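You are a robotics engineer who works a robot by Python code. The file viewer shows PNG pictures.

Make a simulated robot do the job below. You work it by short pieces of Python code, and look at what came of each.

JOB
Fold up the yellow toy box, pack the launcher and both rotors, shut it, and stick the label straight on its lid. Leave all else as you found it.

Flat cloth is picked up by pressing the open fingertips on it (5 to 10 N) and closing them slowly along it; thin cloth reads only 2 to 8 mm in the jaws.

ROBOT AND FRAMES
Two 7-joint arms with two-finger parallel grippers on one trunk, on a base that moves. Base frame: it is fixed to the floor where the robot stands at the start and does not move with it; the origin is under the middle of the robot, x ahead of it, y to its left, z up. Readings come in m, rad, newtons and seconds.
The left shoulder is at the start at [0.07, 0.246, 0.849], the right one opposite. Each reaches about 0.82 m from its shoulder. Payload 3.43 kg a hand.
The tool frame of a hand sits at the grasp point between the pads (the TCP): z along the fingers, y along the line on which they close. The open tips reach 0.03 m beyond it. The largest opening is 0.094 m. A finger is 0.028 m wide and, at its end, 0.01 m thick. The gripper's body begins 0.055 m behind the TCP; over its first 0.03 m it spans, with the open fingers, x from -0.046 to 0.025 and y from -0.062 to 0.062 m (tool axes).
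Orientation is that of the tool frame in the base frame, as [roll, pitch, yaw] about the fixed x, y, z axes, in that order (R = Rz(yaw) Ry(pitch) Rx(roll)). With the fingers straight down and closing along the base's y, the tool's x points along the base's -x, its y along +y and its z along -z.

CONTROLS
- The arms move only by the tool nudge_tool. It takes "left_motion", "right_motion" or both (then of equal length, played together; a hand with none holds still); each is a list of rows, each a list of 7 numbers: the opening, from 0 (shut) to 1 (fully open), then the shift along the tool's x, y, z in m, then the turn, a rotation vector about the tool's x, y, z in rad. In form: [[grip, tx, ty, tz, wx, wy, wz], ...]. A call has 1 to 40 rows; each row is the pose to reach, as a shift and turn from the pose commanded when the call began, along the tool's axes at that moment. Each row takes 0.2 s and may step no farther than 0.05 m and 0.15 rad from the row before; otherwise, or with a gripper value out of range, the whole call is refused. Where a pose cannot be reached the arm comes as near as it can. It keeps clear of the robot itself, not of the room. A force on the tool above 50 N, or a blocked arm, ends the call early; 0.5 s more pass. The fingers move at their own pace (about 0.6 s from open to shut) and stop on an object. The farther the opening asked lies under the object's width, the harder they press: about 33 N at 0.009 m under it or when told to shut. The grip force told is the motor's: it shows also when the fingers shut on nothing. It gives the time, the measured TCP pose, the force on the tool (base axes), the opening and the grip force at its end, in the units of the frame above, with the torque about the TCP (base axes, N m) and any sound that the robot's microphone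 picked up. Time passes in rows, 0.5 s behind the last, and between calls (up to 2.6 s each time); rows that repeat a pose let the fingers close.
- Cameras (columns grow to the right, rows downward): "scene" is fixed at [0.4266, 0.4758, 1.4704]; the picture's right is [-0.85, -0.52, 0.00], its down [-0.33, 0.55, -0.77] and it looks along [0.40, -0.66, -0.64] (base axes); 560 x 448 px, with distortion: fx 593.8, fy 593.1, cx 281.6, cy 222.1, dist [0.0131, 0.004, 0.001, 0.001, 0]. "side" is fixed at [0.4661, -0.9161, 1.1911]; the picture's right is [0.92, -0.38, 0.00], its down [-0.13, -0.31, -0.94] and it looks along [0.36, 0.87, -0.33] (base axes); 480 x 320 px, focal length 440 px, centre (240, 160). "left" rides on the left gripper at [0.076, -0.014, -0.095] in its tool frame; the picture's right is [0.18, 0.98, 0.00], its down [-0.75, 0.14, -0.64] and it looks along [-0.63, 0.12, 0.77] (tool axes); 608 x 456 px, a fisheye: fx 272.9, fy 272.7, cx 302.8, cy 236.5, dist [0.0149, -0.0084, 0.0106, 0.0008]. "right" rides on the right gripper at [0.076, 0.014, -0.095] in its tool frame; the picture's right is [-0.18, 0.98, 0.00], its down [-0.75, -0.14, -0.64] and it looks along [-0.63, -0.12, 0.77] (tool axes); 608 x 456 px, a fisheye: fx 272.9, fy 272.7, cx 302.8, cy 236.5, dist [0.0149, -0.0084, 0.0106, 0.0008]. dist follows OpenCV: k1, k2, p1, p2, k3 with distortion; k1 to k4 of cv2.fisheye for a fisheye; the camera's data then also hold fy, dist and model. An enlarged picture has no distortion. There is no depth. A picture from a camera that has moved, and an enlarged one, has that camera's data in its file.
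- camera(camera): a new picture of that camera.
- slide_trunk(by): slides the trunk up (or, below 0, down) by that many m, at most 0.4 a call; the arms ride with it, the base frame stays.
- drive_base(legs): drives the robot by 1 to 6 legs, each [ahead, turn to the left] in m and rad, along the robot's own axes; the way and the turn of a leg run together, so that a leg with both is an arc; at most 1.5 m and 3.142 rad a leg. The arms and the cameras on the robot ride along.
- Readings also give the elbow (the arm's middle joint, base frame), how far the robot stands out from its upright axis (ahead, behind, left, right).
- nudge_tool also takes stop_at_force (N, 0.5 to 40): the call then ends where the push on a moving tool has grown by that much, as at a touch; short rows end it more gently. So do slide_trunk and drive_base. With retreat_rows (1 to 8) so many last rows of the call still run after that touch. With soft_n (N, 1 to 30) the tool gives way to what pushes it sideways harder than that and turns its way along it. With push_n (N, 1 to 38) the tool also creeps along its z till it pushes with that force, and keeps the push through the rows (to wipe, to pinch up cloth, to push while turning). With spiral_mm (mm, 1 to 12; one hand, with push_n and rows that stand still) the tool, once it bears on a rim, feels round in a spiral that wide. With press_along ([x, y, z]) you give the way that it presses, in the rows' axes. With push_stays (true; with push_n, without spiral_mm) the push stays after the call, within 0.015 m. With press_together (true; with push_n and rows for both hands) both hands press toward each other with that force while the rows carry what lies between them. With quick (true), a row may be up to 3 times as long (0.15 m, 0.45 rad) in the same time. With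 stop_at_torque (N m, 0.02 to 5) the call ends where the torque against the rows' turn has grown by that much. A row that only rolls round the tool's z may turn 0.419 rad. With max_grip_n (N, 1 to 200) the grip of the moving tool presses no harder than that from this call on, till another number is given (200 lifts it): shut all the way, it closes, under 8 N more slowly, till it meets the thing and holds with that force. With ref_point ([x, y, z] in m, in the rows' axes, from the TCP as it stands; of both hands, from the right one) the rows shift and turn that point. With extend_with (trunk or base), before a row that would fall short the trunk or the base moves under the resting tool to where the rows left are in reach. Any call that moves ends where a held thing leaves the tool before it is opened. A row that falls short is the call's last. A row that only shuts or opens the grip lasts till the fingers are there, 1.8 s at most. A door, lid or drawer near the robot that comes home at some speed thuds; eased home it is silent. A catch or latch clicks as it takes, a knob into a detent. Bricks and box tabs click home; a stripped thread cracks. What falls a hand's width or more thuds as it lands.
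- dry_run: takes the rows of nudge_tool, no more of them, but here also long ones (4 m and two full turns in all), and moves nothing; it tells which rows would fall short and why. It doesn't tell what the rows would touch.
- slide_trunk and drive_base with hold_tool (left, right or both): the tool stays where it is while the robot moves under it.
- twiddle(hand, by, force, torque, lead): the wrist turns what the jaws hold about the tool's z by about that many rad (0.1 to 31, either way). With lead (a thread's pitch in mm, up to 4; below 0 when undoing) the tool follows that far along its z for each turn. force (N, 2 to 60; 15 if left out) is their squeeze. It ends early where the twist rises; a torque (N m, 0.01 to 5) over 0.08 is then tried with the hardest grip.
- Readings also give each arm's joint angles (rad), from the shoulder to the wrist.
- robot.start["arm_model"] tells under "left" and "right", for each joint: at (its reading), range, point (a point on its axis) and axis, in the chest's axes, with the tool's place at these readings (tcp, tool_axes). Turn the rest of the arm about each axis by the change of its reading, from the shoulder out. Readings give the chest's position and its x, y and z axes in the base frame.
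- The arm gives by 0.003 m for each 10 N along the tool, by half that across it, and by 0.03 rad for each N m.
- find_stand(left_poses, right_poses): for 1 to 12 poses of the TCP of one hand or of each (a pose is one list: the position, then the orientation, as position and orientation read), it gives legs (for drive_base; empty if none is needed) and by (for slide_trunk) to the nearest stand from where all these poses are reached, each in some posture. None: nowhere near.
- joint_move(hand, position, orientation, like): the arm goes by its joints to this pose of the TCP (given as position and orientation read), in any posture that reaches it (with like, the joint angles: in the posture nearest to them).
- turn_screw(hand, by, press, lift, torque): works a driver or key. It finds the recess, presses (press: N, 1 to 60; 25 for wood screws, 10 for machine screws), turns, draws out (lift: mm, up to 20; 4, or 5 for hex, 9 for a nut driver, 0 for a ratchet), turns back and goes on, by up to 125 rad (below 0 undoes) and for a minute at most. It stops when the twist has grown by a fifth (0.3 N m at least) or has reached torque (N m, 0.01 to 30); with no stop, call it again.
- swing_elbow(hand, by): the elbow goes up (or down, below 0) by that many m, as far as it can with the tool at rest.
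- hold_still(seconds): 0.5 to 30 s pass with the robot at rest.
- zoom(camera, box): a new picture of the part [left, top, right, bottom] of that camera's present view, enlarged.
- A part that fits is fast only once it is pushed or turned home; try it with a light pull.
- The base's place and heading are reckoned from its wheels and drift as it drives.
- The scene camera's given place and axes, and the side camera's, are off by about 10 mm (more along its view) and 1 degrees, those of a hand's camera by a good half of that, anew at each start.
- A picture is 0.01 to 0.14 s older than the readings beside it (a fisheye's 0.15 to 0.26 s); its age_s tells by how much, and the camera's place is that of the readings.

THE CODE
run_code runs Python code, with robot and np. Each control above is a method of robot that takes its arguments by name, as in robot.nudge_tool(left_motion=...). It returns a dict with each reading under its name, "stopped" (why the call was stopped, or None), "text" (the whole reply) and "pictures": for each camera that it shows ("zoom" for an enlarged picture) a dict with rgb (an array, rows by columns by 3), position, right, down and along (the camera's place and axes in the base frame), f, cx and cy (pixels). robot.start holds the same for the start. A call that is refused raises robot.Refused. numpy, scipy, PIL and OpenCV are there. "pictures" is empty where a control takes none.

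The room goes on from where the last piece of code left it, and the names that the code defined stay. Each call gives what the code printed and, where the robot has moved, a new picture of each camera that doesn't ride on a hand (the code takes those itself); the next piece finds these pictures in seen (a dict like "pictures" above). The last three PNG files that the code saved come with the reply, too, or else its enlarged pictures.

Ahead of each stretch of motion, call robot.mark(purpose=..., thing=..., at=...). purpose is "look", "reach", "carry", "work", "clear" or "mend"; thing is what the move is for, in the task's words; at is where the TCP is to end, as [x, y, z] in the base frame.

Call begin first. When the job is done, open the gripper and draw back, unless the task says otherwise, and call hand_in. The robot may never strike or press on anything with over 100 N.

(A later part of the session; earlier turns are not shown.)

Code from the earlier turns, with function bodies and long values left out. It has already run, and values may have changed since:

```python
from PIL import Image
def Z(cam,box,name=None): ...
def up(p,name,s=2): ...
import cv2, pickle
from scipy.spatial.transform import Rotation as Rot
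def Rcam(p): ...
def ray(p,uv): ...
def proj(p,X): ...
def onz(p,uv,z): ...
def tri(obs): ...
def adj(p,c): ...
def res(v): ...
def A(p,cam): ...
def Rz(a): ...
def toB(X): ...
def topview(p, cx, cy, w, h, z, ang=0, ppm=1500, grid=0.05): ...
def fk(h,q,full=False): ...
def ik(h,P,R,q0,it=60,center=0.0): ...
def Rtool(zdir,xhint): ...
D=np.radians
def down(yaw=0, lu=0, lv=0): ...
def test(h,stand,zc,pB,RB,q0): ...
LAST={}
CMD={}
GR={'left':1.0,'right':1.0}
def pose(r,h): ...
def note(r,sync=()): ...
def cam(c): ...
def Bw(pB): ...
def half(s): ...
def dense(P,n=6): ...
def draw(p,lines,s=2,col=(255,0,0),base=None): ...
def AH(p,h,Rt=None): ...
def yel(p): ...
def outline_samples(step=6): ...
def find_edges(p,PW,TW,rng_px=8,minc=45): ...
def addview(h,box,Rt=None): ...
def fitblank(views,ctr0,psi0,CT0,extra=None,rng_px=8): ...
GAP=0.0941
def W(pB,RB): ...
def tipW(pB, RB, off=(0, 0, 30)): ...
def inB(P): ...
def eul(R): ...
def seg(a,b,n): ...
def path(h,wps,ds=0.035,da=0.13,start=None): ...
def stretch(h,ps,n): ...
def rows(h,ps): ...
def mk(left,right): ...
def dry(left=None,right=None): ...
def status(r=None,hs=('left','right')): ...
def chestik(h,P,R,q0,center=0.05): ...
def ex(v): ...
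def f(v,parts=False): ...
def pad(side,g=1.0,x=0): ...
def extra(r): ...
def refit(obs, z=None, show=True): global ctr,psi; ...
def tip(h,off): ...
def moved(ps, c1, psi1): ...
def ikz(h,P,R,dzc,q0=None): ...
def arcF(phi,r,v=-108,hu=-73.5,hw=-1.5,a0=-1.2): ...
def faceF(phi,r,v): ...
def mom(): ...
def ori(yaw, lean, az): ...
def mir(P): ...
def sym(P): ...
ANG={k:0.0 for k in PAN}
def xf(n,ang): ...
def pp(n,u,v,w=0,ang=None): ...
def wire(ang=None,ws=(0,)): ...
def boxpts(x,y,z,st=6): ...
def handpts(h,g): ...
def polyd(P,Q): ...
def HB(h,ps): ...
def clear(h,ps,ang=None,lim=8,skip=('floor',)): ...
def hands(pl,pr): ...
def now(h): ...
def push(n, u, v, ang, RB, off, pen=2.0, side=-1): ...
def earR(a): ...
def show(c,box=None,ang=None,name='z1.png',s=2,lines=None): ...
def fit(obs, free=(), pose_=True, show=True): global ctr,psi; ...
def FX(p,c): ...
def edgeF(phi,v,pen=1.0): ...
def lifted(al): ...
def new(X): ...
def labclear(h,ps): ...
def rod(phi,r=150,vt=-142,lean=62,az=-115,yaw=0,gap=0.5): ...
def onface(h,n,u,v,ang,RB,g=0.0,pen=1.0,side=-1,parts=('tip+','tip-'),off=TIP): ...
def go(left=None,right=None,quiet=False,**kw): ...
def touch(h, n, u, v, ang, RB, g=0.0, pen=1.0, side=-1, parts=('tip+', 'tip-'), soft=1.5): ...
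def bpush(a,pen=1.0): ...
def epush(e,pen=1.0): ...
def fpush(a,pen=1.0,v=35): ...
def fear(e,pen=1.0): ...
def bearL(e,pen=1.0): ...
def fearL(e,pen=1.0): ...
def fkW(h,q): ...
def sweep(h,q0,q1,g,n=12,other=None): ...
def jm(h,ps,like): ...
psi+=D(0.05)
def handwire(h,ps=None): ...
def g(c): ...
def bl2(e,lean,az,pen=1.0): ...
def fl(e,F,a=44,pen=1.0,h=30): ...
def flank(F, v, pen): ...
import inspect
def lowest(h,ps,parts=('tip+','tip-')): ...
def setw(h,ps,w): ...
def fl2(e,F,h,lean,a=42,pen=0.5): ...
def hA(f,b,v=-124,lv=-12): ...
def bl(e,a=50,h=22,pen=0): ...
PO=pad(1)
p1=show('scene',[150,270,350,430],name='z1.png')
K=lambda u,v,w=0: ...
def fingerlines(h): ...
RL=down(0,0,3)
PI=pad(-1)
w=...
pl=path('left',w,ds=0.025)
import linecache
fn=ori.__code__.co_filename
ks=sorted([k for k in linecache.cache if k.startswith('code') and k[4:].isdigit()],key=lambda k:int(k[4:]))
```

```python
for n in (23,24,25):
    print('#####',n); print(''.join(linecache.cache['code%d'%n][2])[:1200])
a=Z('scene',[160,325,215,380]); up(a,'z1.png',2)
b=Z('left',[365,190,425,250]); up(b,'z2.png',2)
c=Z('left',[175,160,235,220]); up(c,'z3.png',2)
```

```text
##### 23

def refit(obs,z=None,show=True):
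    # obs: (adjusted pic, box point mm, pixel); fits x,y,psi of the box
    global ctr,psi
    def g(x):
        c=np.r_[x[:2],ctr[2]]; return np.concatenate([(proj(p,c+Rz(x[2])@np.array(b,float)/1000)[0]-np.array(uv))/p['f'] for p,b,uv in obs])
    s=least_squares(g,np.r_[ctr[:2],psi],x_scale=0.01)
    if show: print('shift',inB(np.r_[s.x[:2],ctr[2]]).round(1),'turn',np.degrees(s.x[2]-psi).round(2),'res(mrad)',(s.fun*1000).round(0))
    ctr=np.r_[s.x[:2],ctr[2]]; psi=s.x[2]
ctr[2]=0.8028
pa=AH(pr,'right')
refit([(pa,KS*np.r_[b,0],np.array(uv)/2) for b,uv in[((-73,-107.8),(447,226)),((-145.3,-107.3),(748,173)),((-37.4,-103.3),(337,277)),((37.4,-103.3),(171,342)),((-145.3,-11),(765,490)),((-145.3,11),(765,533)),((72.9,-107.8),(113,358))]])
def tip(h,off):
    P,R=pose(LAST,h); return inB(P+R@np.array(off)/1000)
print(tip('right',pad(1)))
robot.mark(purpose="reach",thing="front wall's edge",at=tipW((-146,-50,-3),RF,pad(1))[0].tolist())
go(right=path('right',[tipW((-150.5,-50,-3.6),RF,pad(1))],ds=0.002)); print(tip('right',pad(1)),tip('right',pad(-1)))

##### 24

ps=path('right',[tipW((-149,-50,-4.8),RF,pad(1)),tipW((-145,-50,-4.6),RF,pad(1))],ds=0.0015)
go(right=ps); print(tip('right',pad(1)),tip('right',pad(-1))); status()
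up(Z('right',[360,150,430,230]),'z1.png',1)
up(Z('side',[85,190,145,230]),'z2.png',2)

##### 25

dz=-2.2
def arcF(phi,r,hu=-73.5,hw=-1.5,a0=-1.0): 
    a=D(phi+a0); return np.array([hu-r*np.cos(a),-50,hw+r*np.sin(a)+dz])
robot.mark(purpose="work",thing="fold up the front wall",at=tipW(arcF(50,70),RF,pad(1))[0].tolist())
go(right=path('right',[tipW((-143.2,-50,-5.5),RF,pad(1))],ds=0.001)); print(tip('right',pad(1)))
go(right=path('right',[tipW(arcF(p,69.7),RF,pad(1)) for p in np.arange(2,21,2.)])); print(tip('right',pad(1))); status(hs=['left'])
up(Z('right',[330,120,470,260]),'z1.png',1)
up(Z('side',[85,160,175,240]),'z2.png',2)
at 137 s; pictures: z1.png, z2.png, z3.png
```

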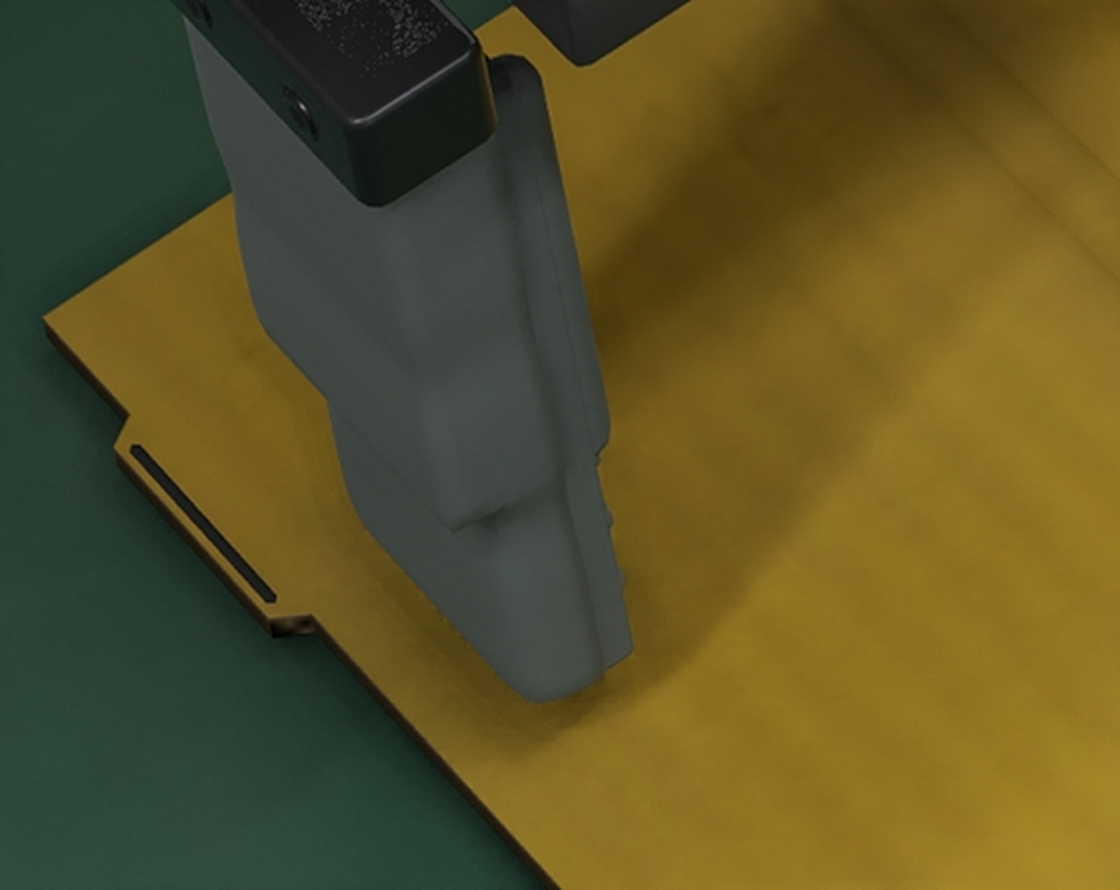

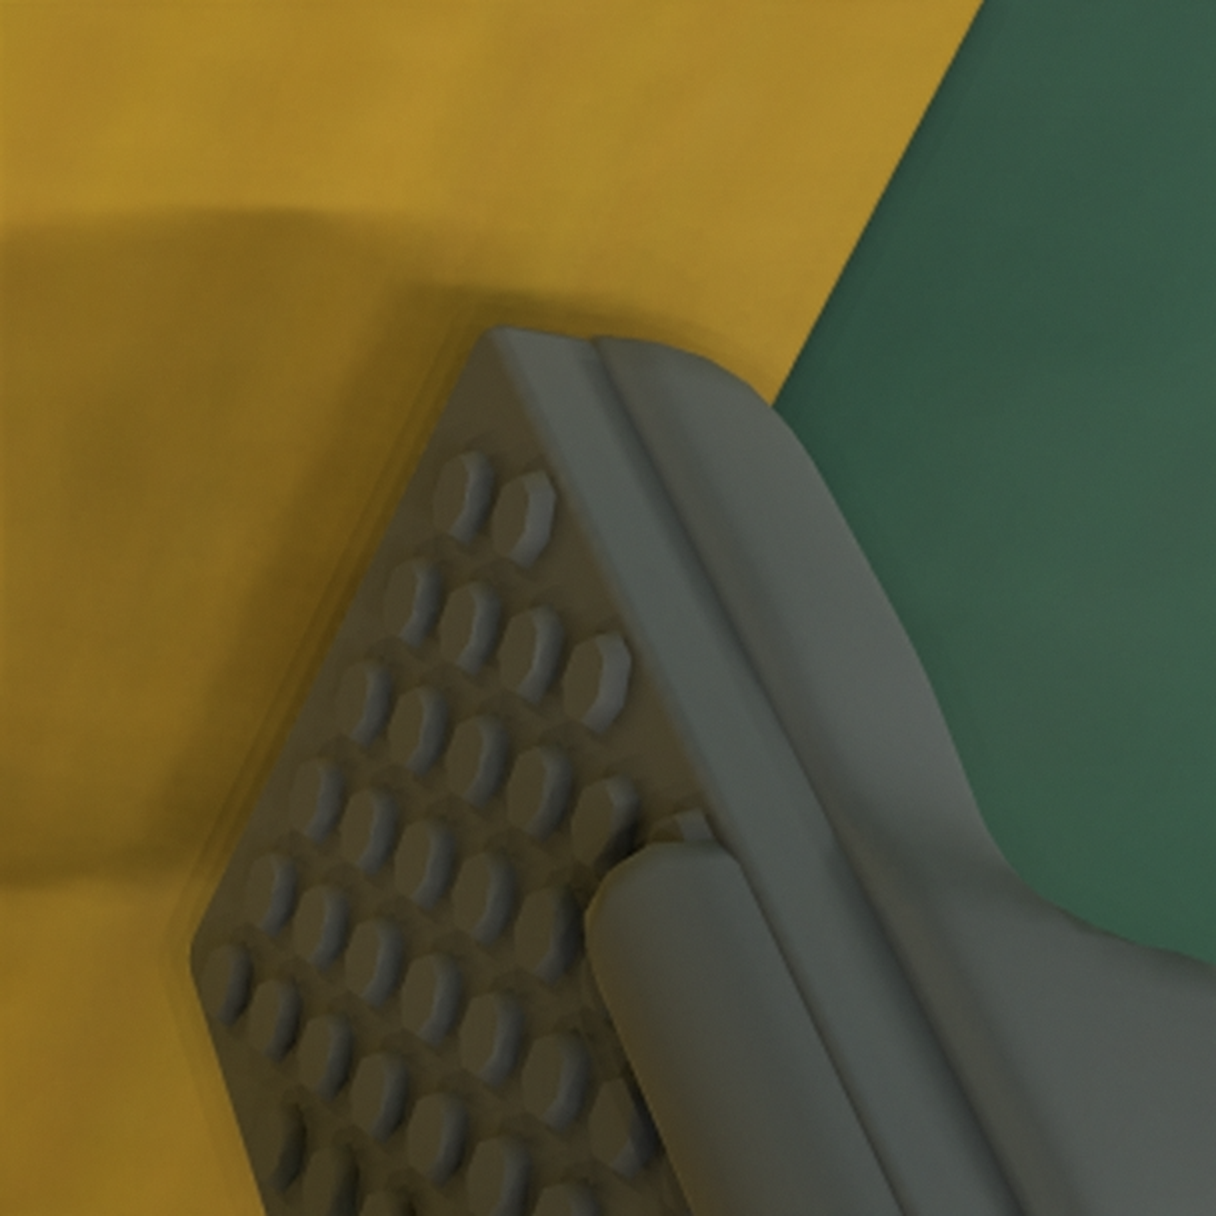

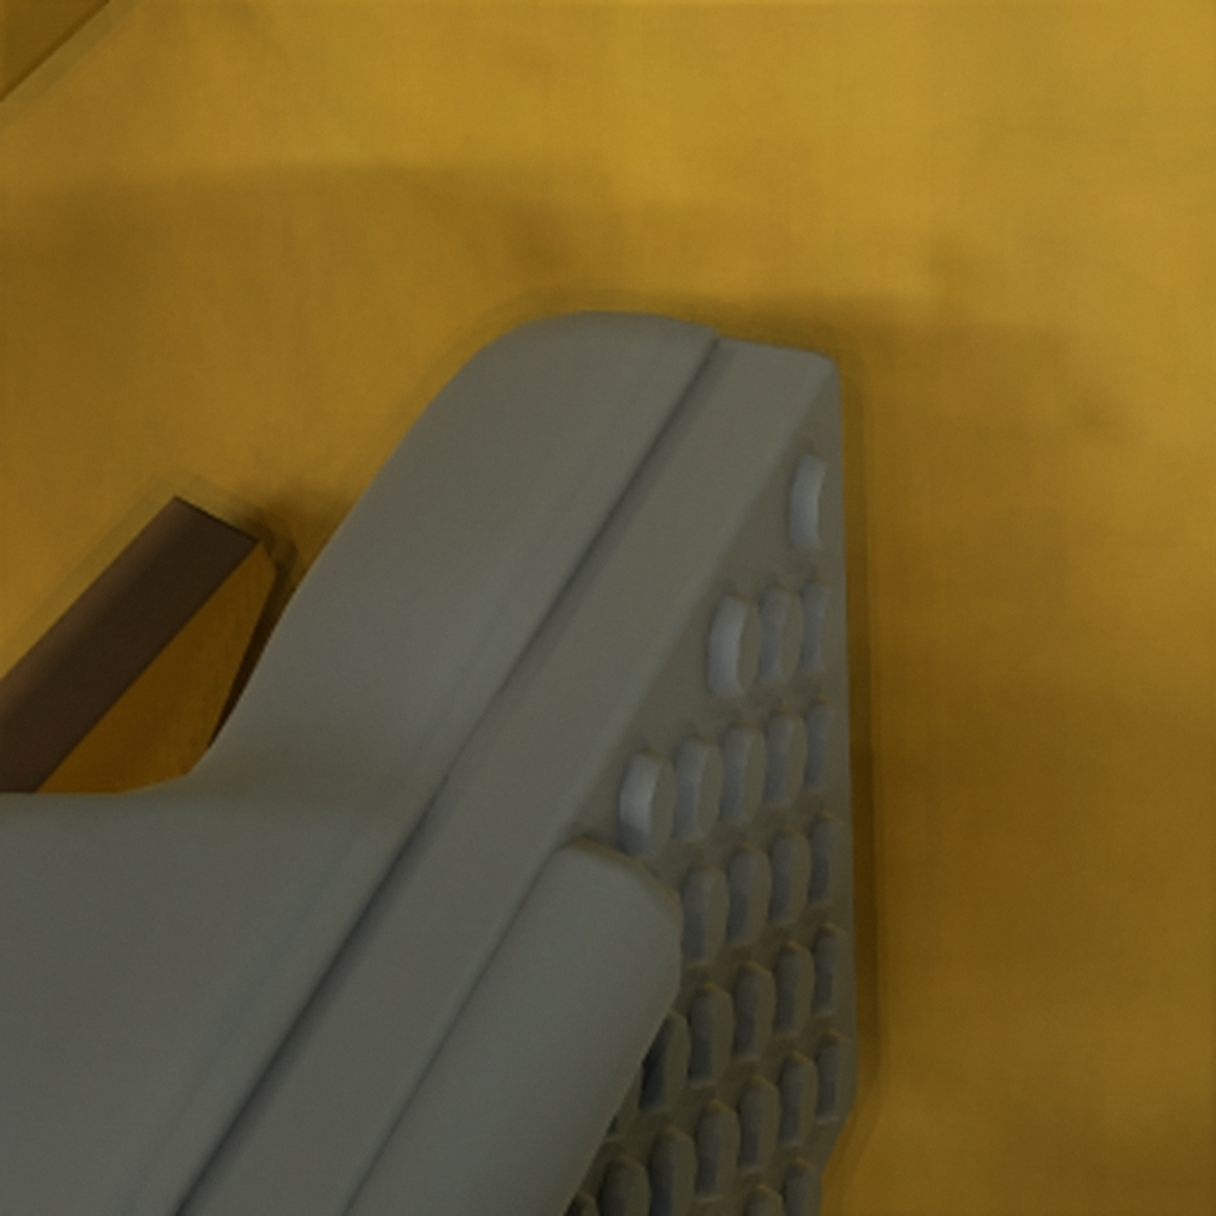

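```python
ANG['eFL']=70
w=[(*tipW((4,268,13),RL,PO),1.0),(*tipW((0,273,5),RL,PO),1.0),(*tipW((-0.5,272,-1),RL,PO),1.0),(*tipW((-0.5,271,-3.5),RL,PO),1.0),(*tipW((-0.5,268.5,-3.5),RL,PO),1.0),(*tipW((-0.5,266,-3.5),RL,PO),1.0),(*tipW((-0.5,265,-3.5),RL,PO),1.0)]
pl=path('left',w,ds=0.025)
robot.mark(purpose='reach',thing='left side panel of the yellow toy box, its free edge',at=pl[-1][0].tolist())
r=go(pl)
print(tip('left',PO),tip('left',PI))
p4=show('left',name='z3.png'); a=Z('scene',[160,340,230,410]); up(a,'z1.png',2)
```

```text
l tcp [ -0.2 220.8  29.9] err [0.3 1.2 1. ] 0.013 F [-1.4  7.1  2.9] T [0.33 0.   0.1 ] gap 0.094 0.0 q [ 2.1  0.5  0.4  1.7 -0.7 -0.8  0.8]
 r tcp [  -0.5 -133.5   96.9] err [-0.9  0.8  9.1] 0.014 F [-1.8 -5.4 20.1] T [-0.06 -0.18 -0.05] gap 0.0521 0.0 q [ 1.9  0.7  1.   1.9 -1.  -1.2 -0.3]
[ -0.2275 266.6362  -1.9388] [ -0.3169 172.61     1.7859]
at 139 s; pictures: scene, side, z3.png, z1.png
```

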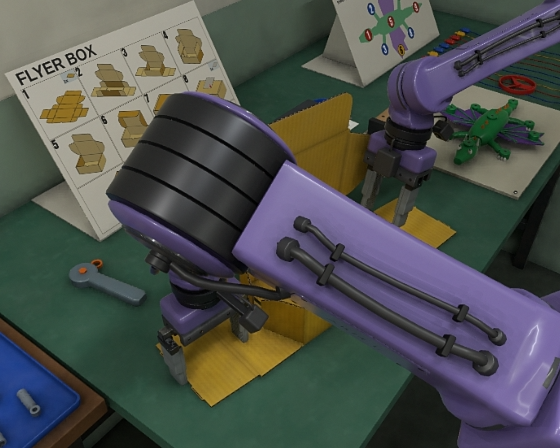

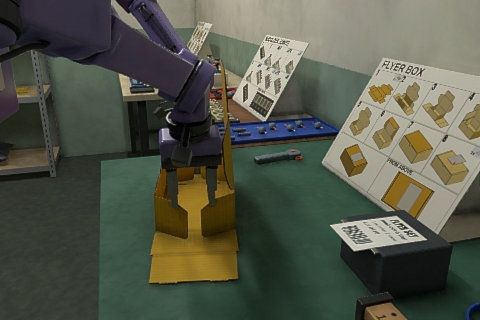

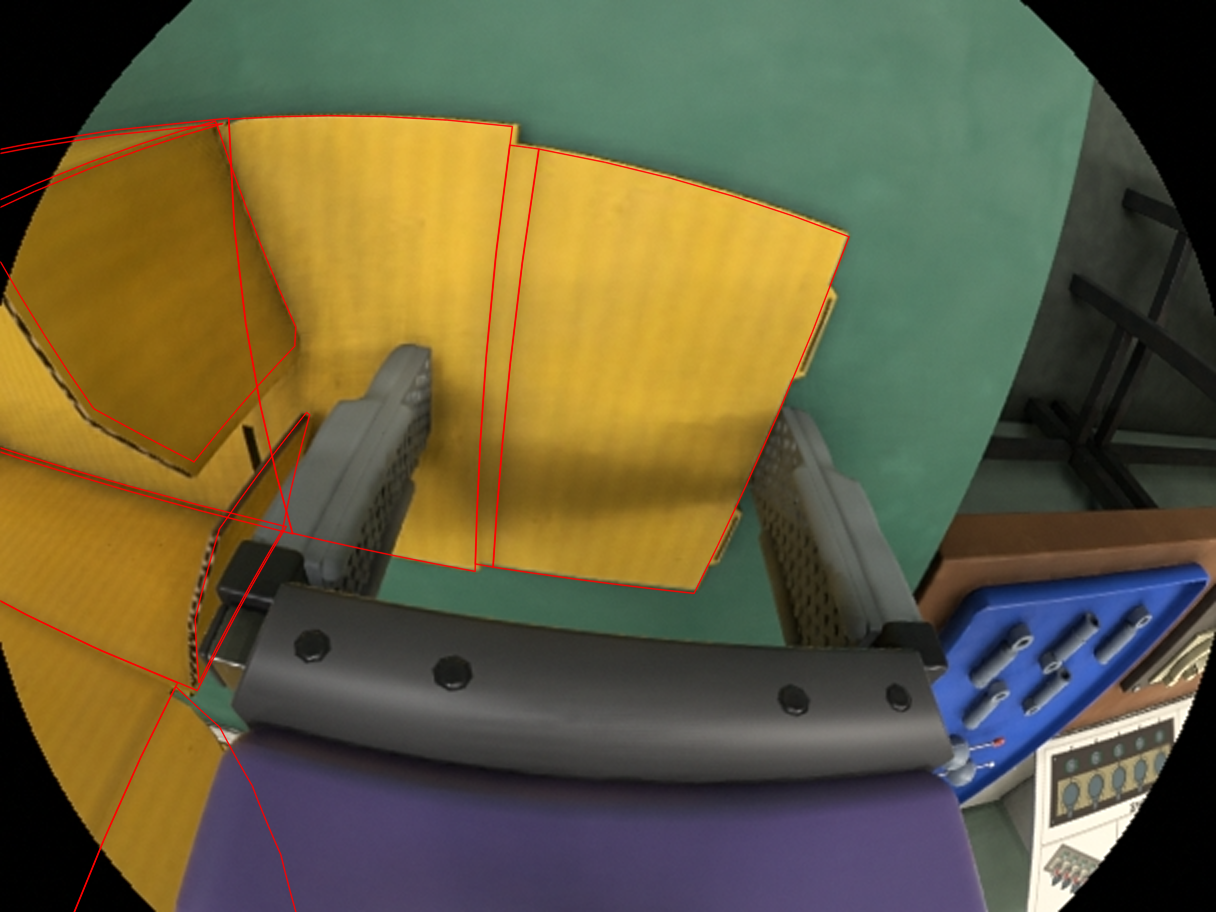

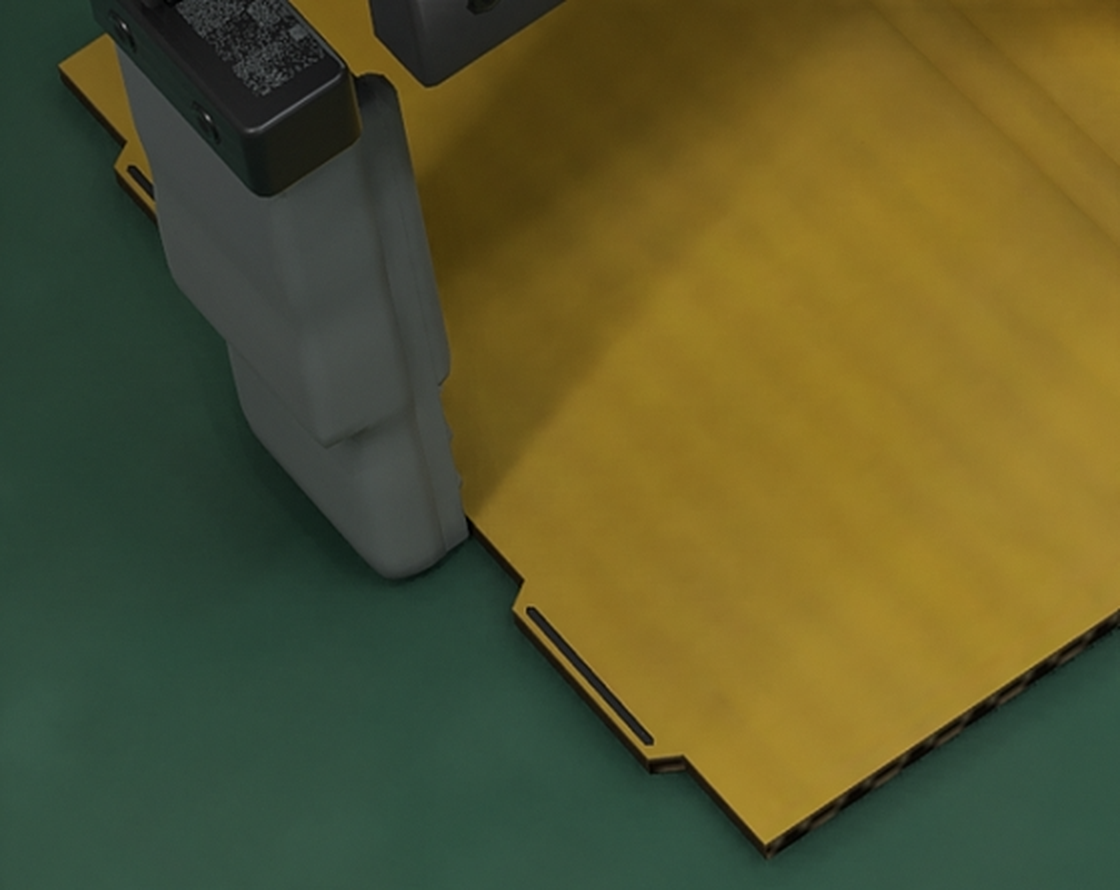

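```python
def corner(n,wall,a,e=None):
    s=-1 if n[1]=='F' else 1; sv=1 if n[2]=='L' else -1
    d={wall:a}; 
    if e is not None: d[n]=e
    return pp(n,s*142.4,sv*150.5,-1.5,d)
HA0=(CMD['right'][0].copy(),CMD['right'][1].copy(),GR['right']); cF0=corner('eFR','F',ANG['F']); cB0=corner('eBR','B',ANG['B']); print(cF0,cB0)
def holdA(F,B,eF=None,eB=None,dz=0):
    f=corner('eFR','F',F,eF); b=corner('eBR','B',B,eB); m=((f+b)-(cF0+cB0))/2
    d0=cB0-cF0; d=b-f; ax=np.cross(d0,d)/np.linalg.norm(d0)/np.linalg.norm(d); Rr=Rz(psi)@Rot.from_rotvec(ax).as_matrix()@Rz(psi).T
    tp=HA0[0]+HA0[1]@[0,0,0.03]+Rz(psi)@(m+[0,0,dz])/1000; R=Rr@HA0[1]
    return (tp-R@[0,0,0.03],R,float(HA0[2]+(np.linalg.norm(d)-np.linalg.norm(d0))/(GAP*1000)))
t=[holdA(F,B,dz=-0.5) for F,B in zip(np.linspace(92.1,78,6)[1:],np.linspace(90.7,78,6)[1:])]
gs=[GR['right']]+[a[2] for a in t]; t=[(a[0],a[1],g) for a,g in zip(t+[t[-1]],gs)]
for a in t: print(inB(a[0]).round(1),round(a[2],3))
robot.mark(purpose='work',thing='yellow toy box: let the long walls lean so the side wall can cam the ears in',at=t[-1][0].tolist())
r=go(None,t)
ANG.update(F=78,B=78)
p2=show('side',[111,135,271,241],name='z2.png'); p4=show('left',name='z3.png')
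```

```text
[ -33.3523 -127.2858   66.1816] [  33.7298 -124.4262   67.1217]
[   0.4 -134.3   89.1] 0.563
[   0.3 -134.3   90.8] 0.632
[   0.2 -134.3   92.2] 0.702
[   0.  -134.3   93.5] 0.774
[  -0.1 -134.3   94.7] 0.847
[  -0.1 -134.3   94.7] 0.922
 l tcp [ -0.1 220.6  29.6] err [0.4 1.  0.7] 0.015 F [-1.4  7.4  2.5] T [0.4  0.01 0.15] gap 0.094 0.4 q [ 2.1  0.5  0.4  1.7 -0.7 -0.8  0.8]
 r tcp [   0.5 -135.2  102.9] err [ 0.7 -0.9  8.2] 0.021 F [-1.9 -4.7 21.5] T [-0.03 -0.41 -0.01] gap 0.0862 0.0 q [ 1.9  0.7  1.   1.9 -0.9 -1.2 -0.3]
at 140 s; pictures: scene, side, z2.png, z3.png
```

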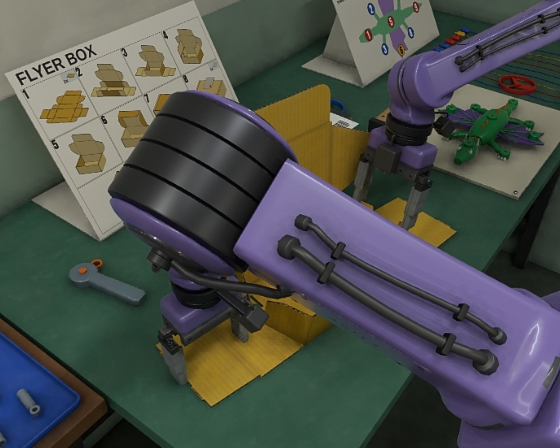

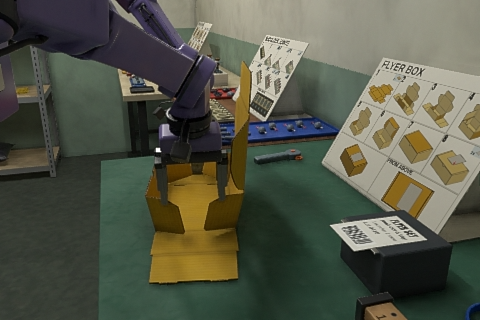

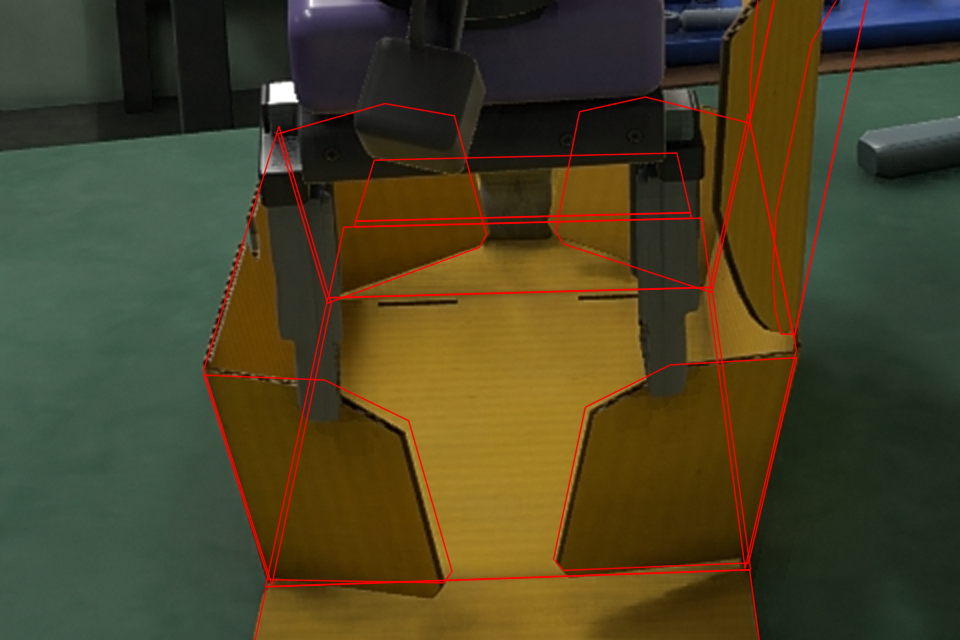

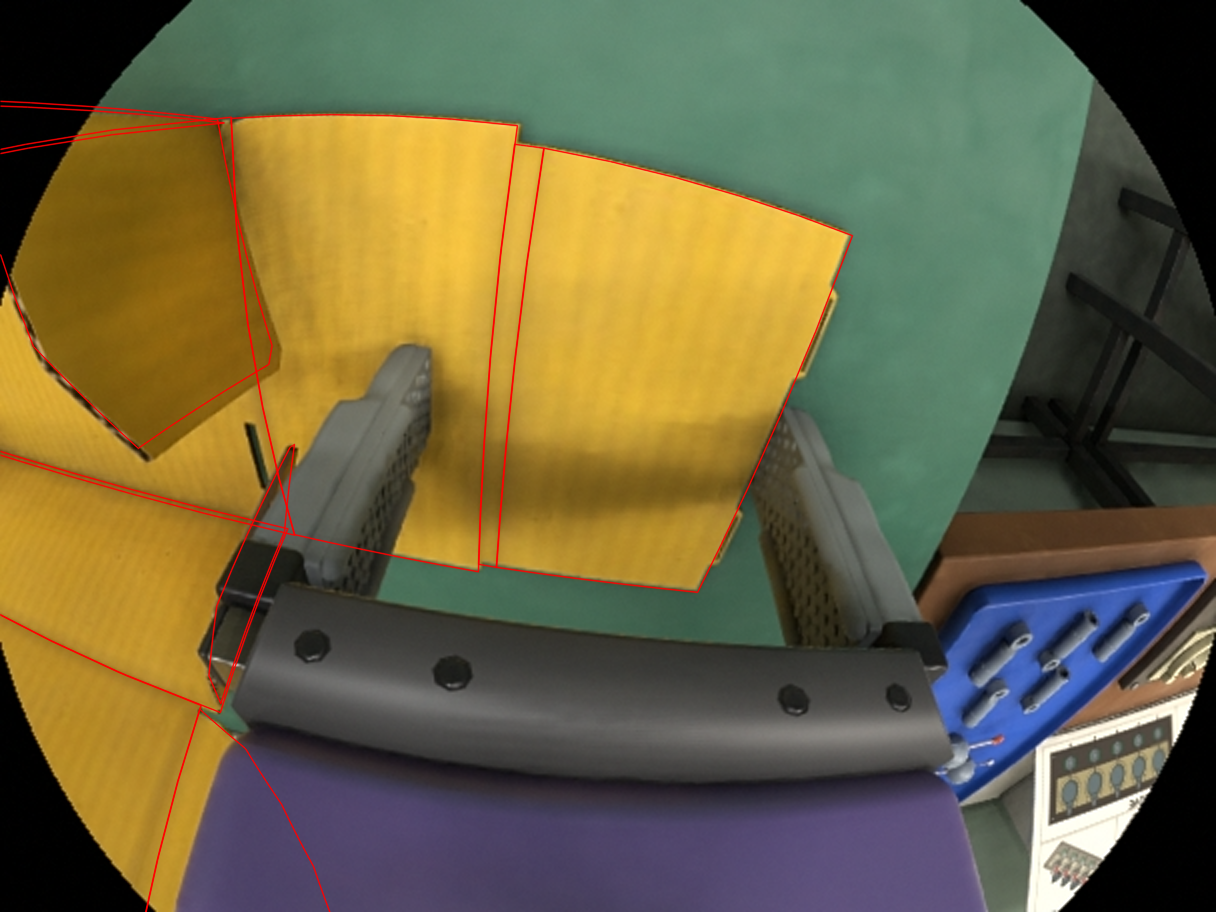

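```python
def arcL(th,R,u=-0.5): return np.array([u,112+R*np.cos(D(th)),-1.5+R*np.sin(D(th))])
ths=[0,1.2,3,5.5,8.5,12,16,20,24,28,32,36,39,41]
Rs=np.interp(ths,[0,5,10,20,30,41],[152.2,151.3,150.3,148.6,147.3,146.5])
pl=[(*tipW(arcL(a,R),RL,PO),1.0) for a,R in zip(ths,Rs)]
print(hands(pl[-1],now('right')),clear('left',pl[-1],lim=10))
dry(pl)
robot.mark(purpose='work',thing='yellow toy box: raise the left side wall',at=pl[-1][0].tolist())
r=go(pl)
print(tip('left',PO))
p4=show('left',name='z3.png',lines=[]); a=Z('scene',[140,270,340,430]); up(a,'z1.png',2)
```

```text
220.4 {}
DRY 14 every row is in reach
 l tcp [ -0.2 175.7 128.4] err [ 0.3 -1.4  1.4] 0.007 F [ 0.3  0.4 -0.1] T [ 0.    0.02 -0.02] gap 0.094 0.0 q [ 2.4  0.4  0.5  1.8 -0.5 -1.   0.9]
 r tcp [   0.5 -135.5  102.8] err [ 0.7 -1.2  8.1] 0.021 F [-2.5 -4.6 21.2] T [-0.   -0.4  -0.08] gap 0.0862 0.1 q [ 1.9  0.7  1.   1.9 -1.  -1.2 -0.3]
[ -0.0773 221.3171  96.1956]
at 144 s; pictures: scene, side, z3.png, z1.png
```

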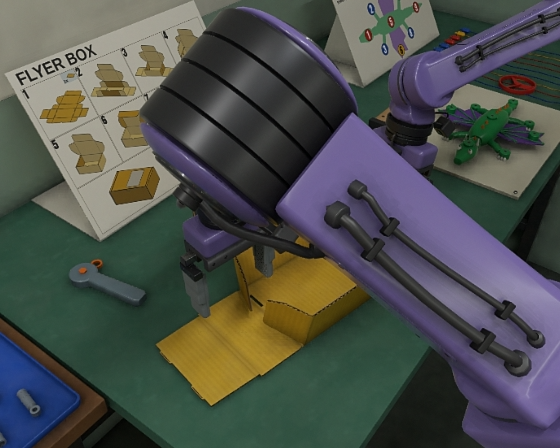

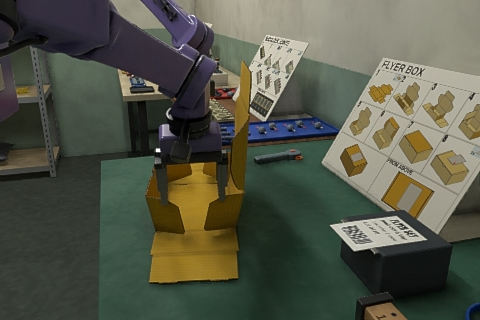

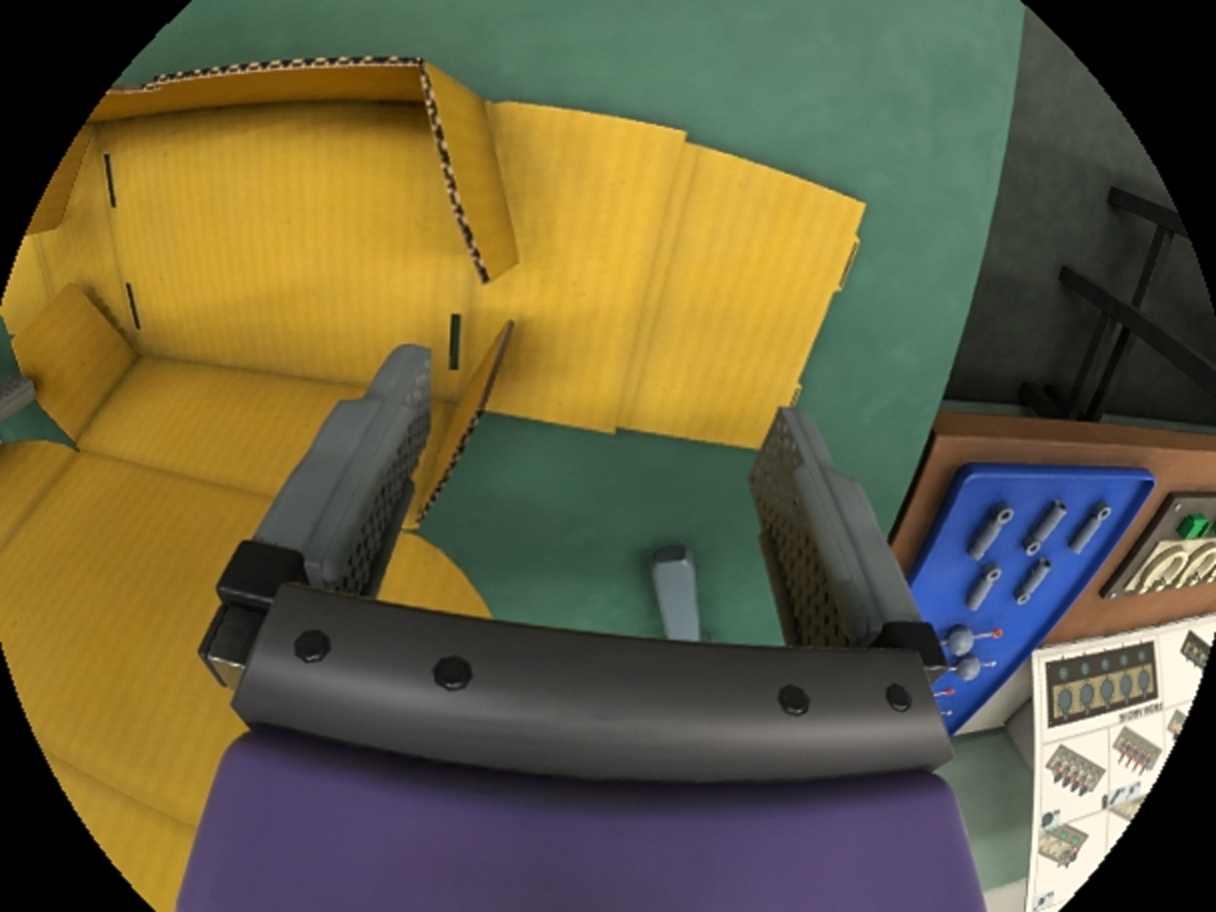

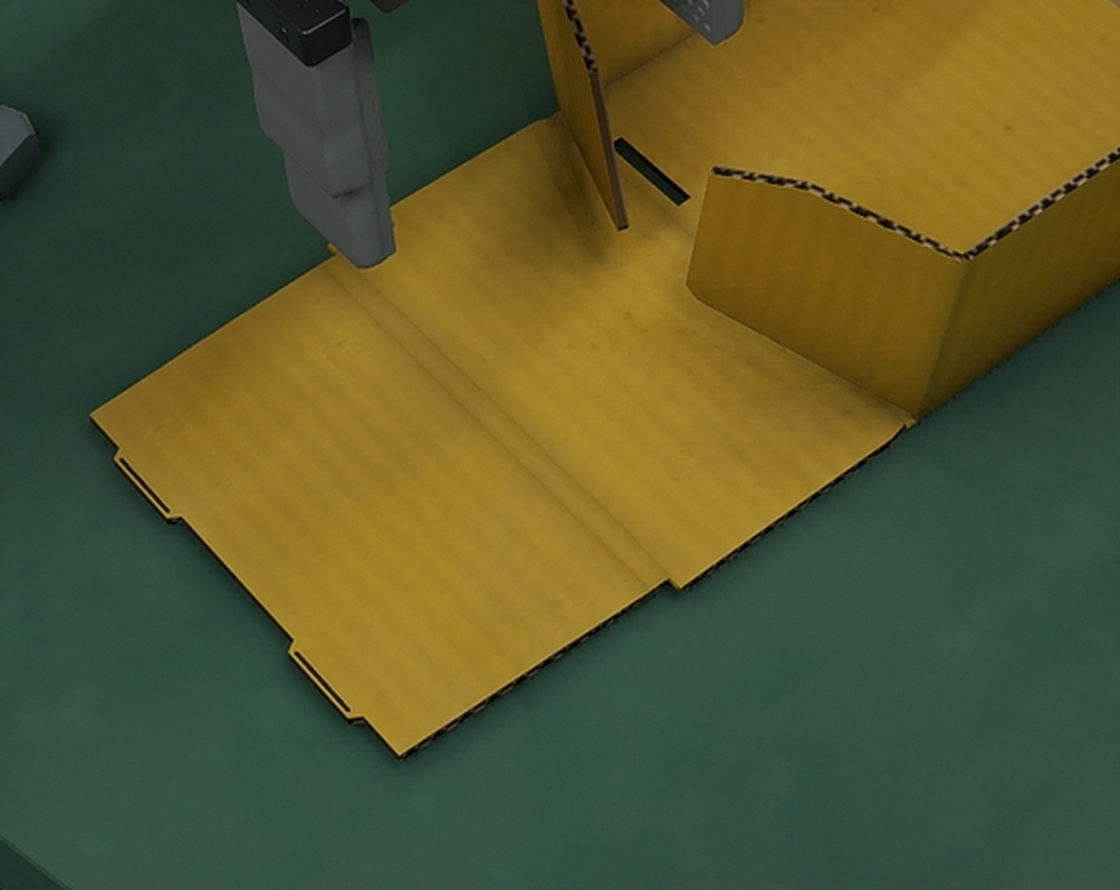

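```python
pn=show('scene',[150,270,350,430],name='z1.png')
A=cv2.resize(p1['rgb'],None,fx=2,fy=2,interpolation=cv2.INTER_CUBIC); B_=cv2.resize(pn['rgb'],None,fx=2,fy=2,interpolation=cv2.INTER_CUBIC)
M=np.dstack([A[...,0],B_[...,0],B_[...,0]]); Image.fromarray(M).save('z2.png')
p4=show('left',[230,20,460,250],name='z3.png')
```

```text
at 144 s; pictures: z1.png, z2.png, z3.png
```

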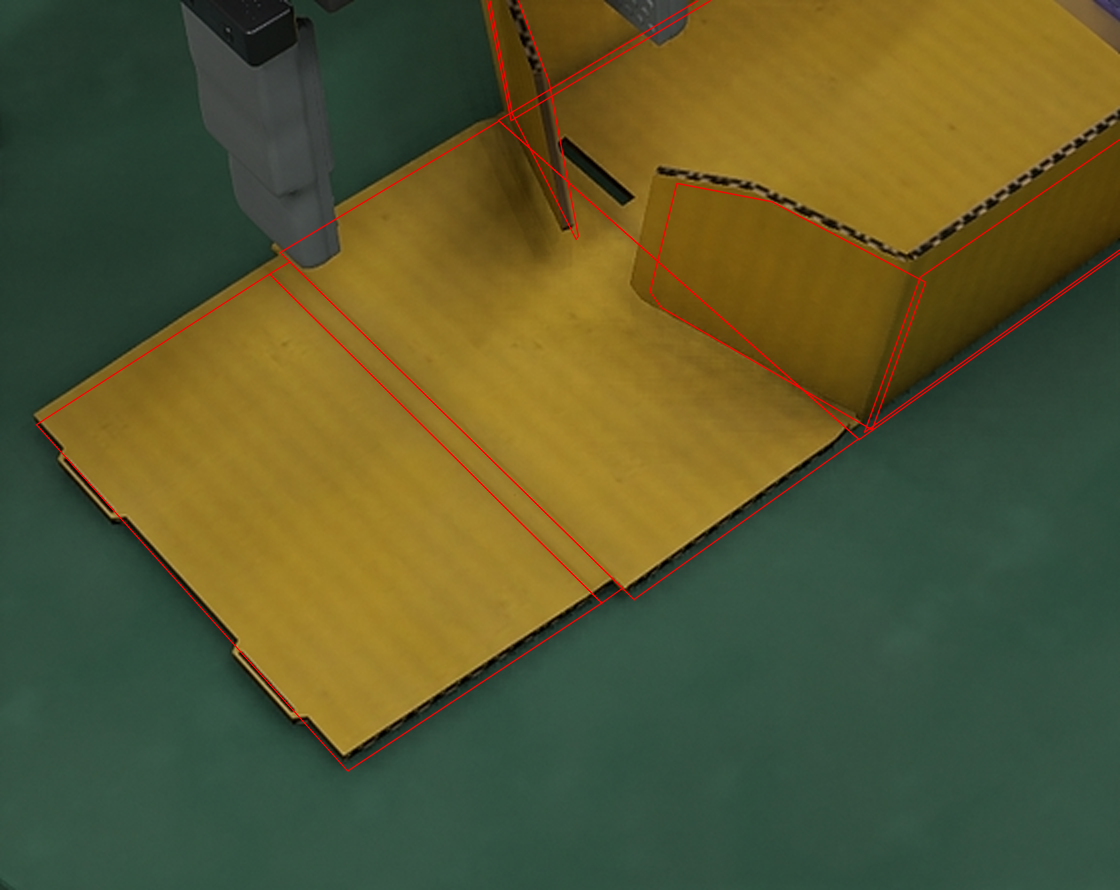

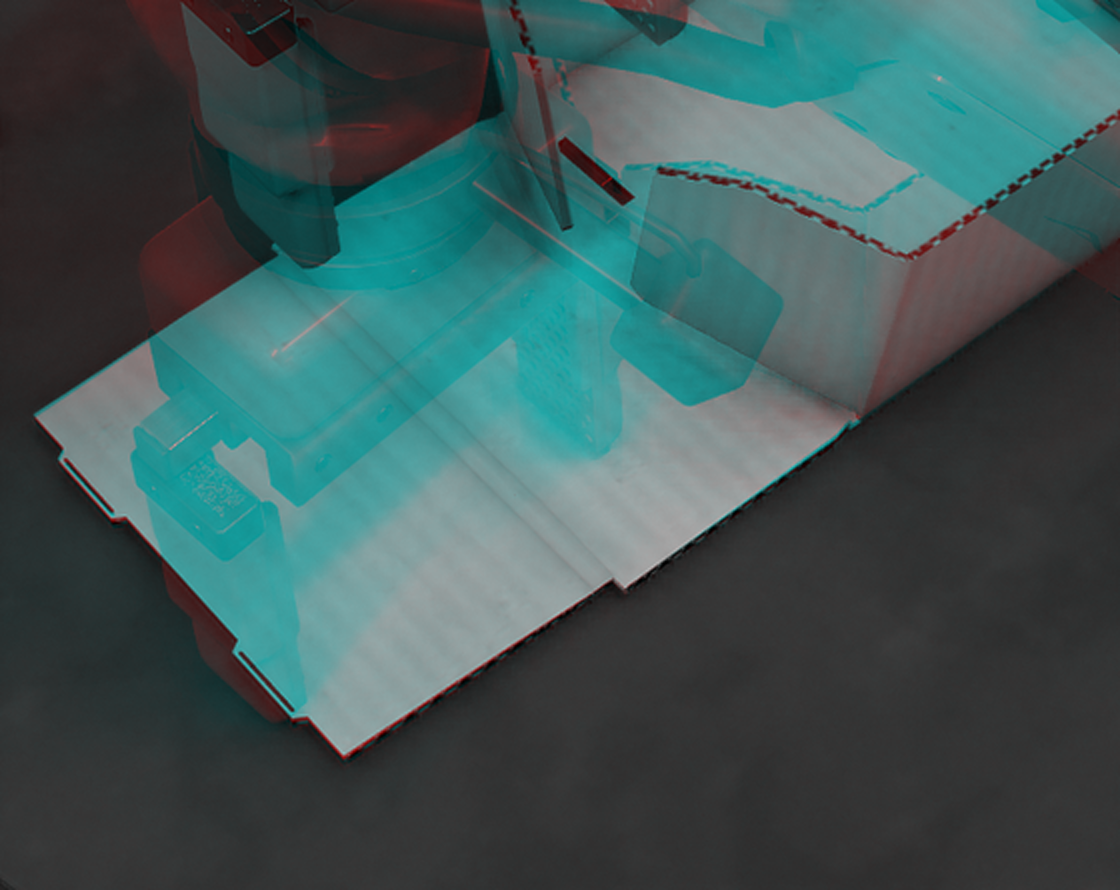

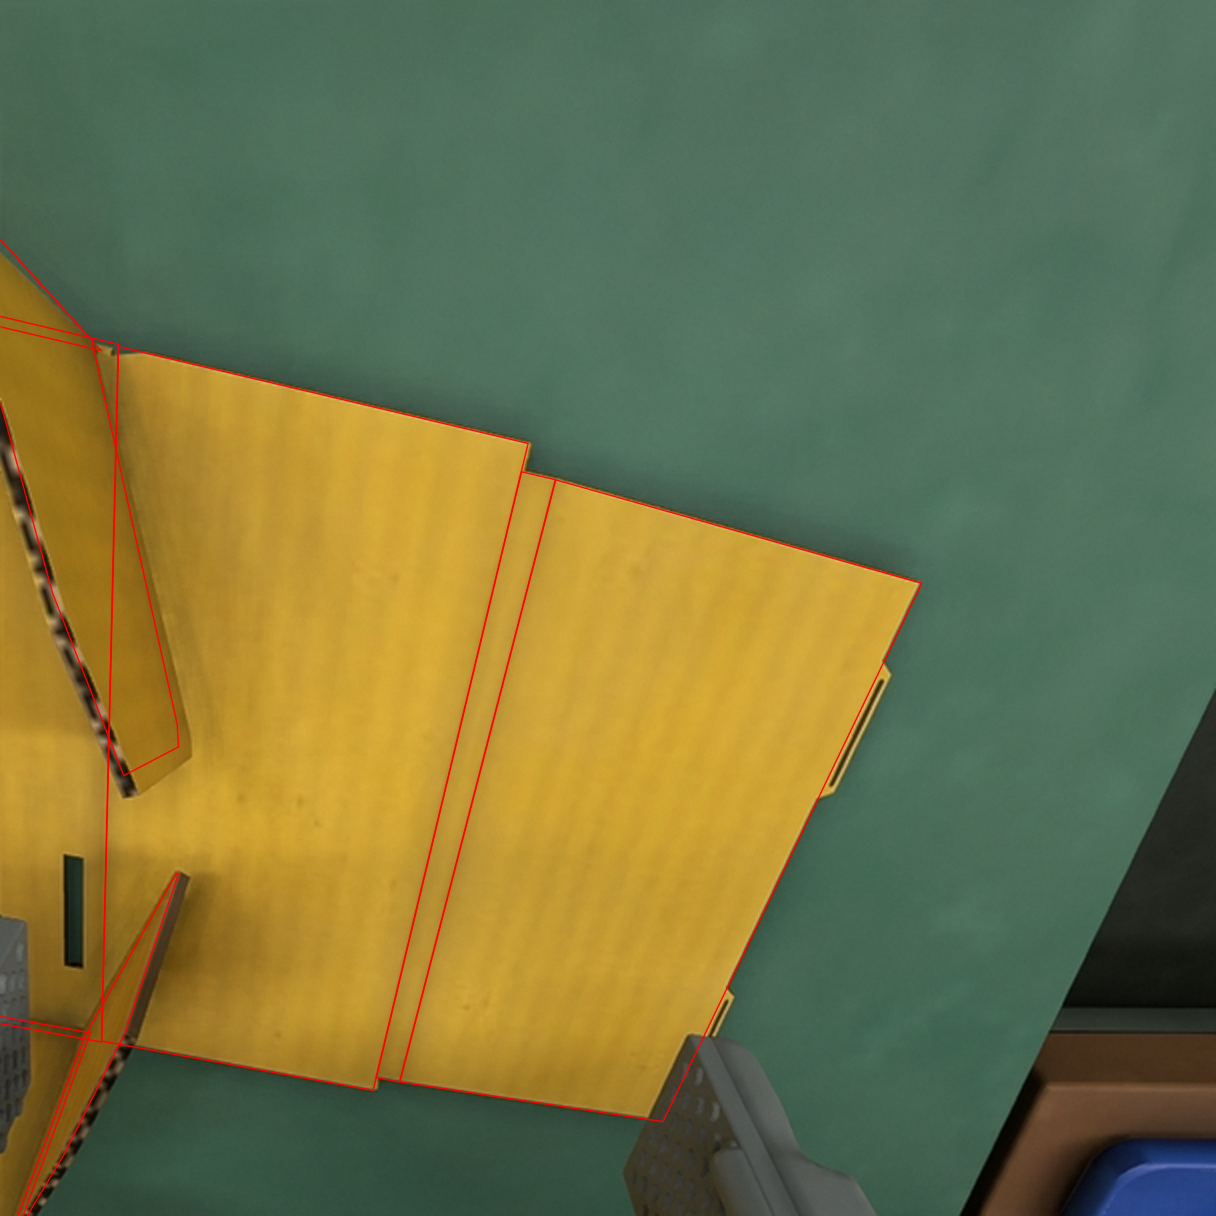

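```python
def wallF(F,v,h,g):
    # fingers astride the front wall, tips h mm above its crease
    R=down(90,-(90-F),0); p=pp('F',-73.3-h,v,-1.5,{'F':F}); return (*tipW(p,R),g)
def chain(th,ph,s=73.4,off=1.5,sg=1,u=0.,bi=None):
    # point on the outer face of the inner wall; th side wall, ph both bridge creases
    bb=ph if bi is None else ph-bi
    d=lambda a:np.array([np.cos(D(a)),np.sin(D(a))])
    q=np.array([112,-1.5])+74*d(th)+6.5*d(th+bb)+s*d(th+ph)+off*d(th+ph-90)
    return np.array([u,sg*q[0],q[1]])
def under(th,ph,lam,d=15,g=0.27,u=0.,pen=0.):
    E=chain(th,ph,u=u); upv=np.array([0,np.sin(D(lam)),np.cos(D(lam))]); n=np.array([0,-np.cos(D(lam)),np.sin(D(lam))])
    return (*tipW(E-d*upv+pen*n,down(0,0,lam),pad(1,g)),g)
g=0.27
for lam in(45,40,35):
    ps=(*tipW((0,282,8),down(0,0,lam),pad(1,g)),g); print(lam,ikz('left',ps[0],ps[1],0),lowest('left',ps).round(1),min(X[:,2].min() for X in HB('left',ps).values()))
for F in(73,78,85):
    ps=wallF(F,-50,22,0.3); print(F,ikz('right',ps[0],ps[1],0))
for th,ph,lam in((8,0,45),(25,3,42),(45,6,35),(62,6,22),(80,6,4),(90,20,-20)):
    a=under(th,ph,lam); print(th,inB(a[0]).round(0),ikz('left',a[0],a[1],0)[0],hands(a,wallF(73,-50,22,0.0)))
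print(LAST['chest position'])
```

```text
45 (array([ 1.78,  1.02,  0.75,  1.4 , -0.04, -1.22, -0.01]), np.float64(0.0)) [ 14.  289.1   0.9] 0.9289321881344961
40 (array([ 1.84,  1.02,  0.71,  1.46, -0.15, -1.16,  0.06]), np.float64(0.0)) [ 14.  289.7   1.6] 1.5721239031345888
35 (array([ 1.9 ,  1.  ,  0.67,  1.51, -0.26, -1.1 ,  0.14]), np.float64(0.0)) [ 14.  290.2   2.3] 2.264235636489488
73 (array([ 1.97,  0.24,  0.89,  2.09, -1.51, -1.14,  0.7 ]), np.float64(0.0))
78 (array([ 1.97,  0.26,  0.9 ,  2.04, -1.38, -1.11,  0.55]), np.float64(0.0))
85 (array([ 1.93,  0.28,  0.93,  1.95, -1.2 , -1.13,  0.36]), np.float64(0.0))
8 [ -0. 266.  38.] [ 1.78  1.01  0.77  1.46 -0.09 -1.15  0.02] 260.0
25 [ -0. 251.  86.] [ 1.96  1.03  0.72  1.59 -0.18 -1.14  0.19] 234.5
45 [ -0. 214. 132.] [ 2.15  0.96  0.67  1.72 -0.31 -1.1   0.43] 197.5
62 [  0. 172. 156.] [ 2.29  0.75  0.62  1.8  -0.44 -1.06  0.7 ] 163.7
80 [  0. 120. 167.] [ 2.36  0.4   0.63  1.78 -0.49 -1.13  1.01] 100.8
90 [  0.  69. 158.] [ 2.29  0.02  0.7   1.6  -0.48 -1.44  1.39] 17.8
[0.2176, -0.0264, 1.1438]
at 144 s; pictures: none, as the robot has not moved
```

```python
pL=AH(cam('left'),'left'); pSc=FX(cam('scene'),'scene')
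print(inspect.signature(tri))
X=tri([(pL,(938/2,418/2)),(pSc,(104,402))]); print(X)
X=X[0] if isinstance(X,tuple) else X; print(inB(X))
Y=tri([(pL,(965/2,465/2)),(pSc,(79,401))]); print(Y); Y=Y[0] if isinstance(Y,tuple) else Y; print(inB(Y))
VF=-65
wr=[(*tipW((0,-128,84),down(88,-1,-11)),0.92),(*tipW((-20,-112,93),down(89,-5,-8)),0.75),(*tipW((-65,-82,94),down(90,-12,-3)),0.5),wallF(74,VF,88,0.37),wallF(74,VF,60,0.33),wallF(74,VF,26,0.25),wallF(74,VF,25,0.0),wallF(74,VF,25,0.0)]
pr=path('right',wr,ds=0.025)
g=0.27
pl=path('left',[(*tipW((0,270,60),down(0,0,22),pad(1,0.6)),0.6),(*tipW((0,287,22),down(0,0,40),pad(1,g)),g),(*tipW((0,284,9),down(0,0,45),pad(1,g)),g,0.007)],ds=0.022)
print(len(pl),len(pr))
for b in pr: print(inB(b[0]).round(0),round(b[2],2),clear('right',b,{'F':74,'lid':5},lim=6))
dry(pl,pr)
```

```text
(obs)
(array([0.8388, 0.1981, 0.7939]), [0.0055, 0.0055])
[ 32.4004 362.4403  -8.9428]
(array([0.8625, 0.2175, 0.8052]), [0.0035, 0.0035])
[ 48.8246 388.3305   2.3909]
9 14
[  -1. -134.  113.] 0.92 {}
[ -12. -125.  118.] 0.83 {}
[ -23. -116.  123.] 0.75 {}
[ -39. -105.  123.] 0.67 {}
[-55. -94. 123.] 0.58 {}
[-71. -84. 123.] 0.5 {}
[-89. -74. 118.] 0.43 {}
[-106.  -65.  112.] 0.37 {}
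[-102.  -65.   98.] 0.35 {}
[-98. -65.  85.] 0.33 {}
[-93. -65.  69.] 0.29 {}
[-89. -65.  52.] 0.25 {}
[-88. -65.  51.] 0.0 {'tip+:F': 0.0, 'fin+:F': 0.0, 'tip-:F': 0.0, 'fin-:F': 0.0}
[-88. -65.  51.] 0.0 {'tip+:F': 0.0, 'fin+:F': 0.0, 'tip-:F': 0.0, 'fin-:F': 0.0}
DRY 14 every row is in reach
at 144 s; pictures: scene, side
```

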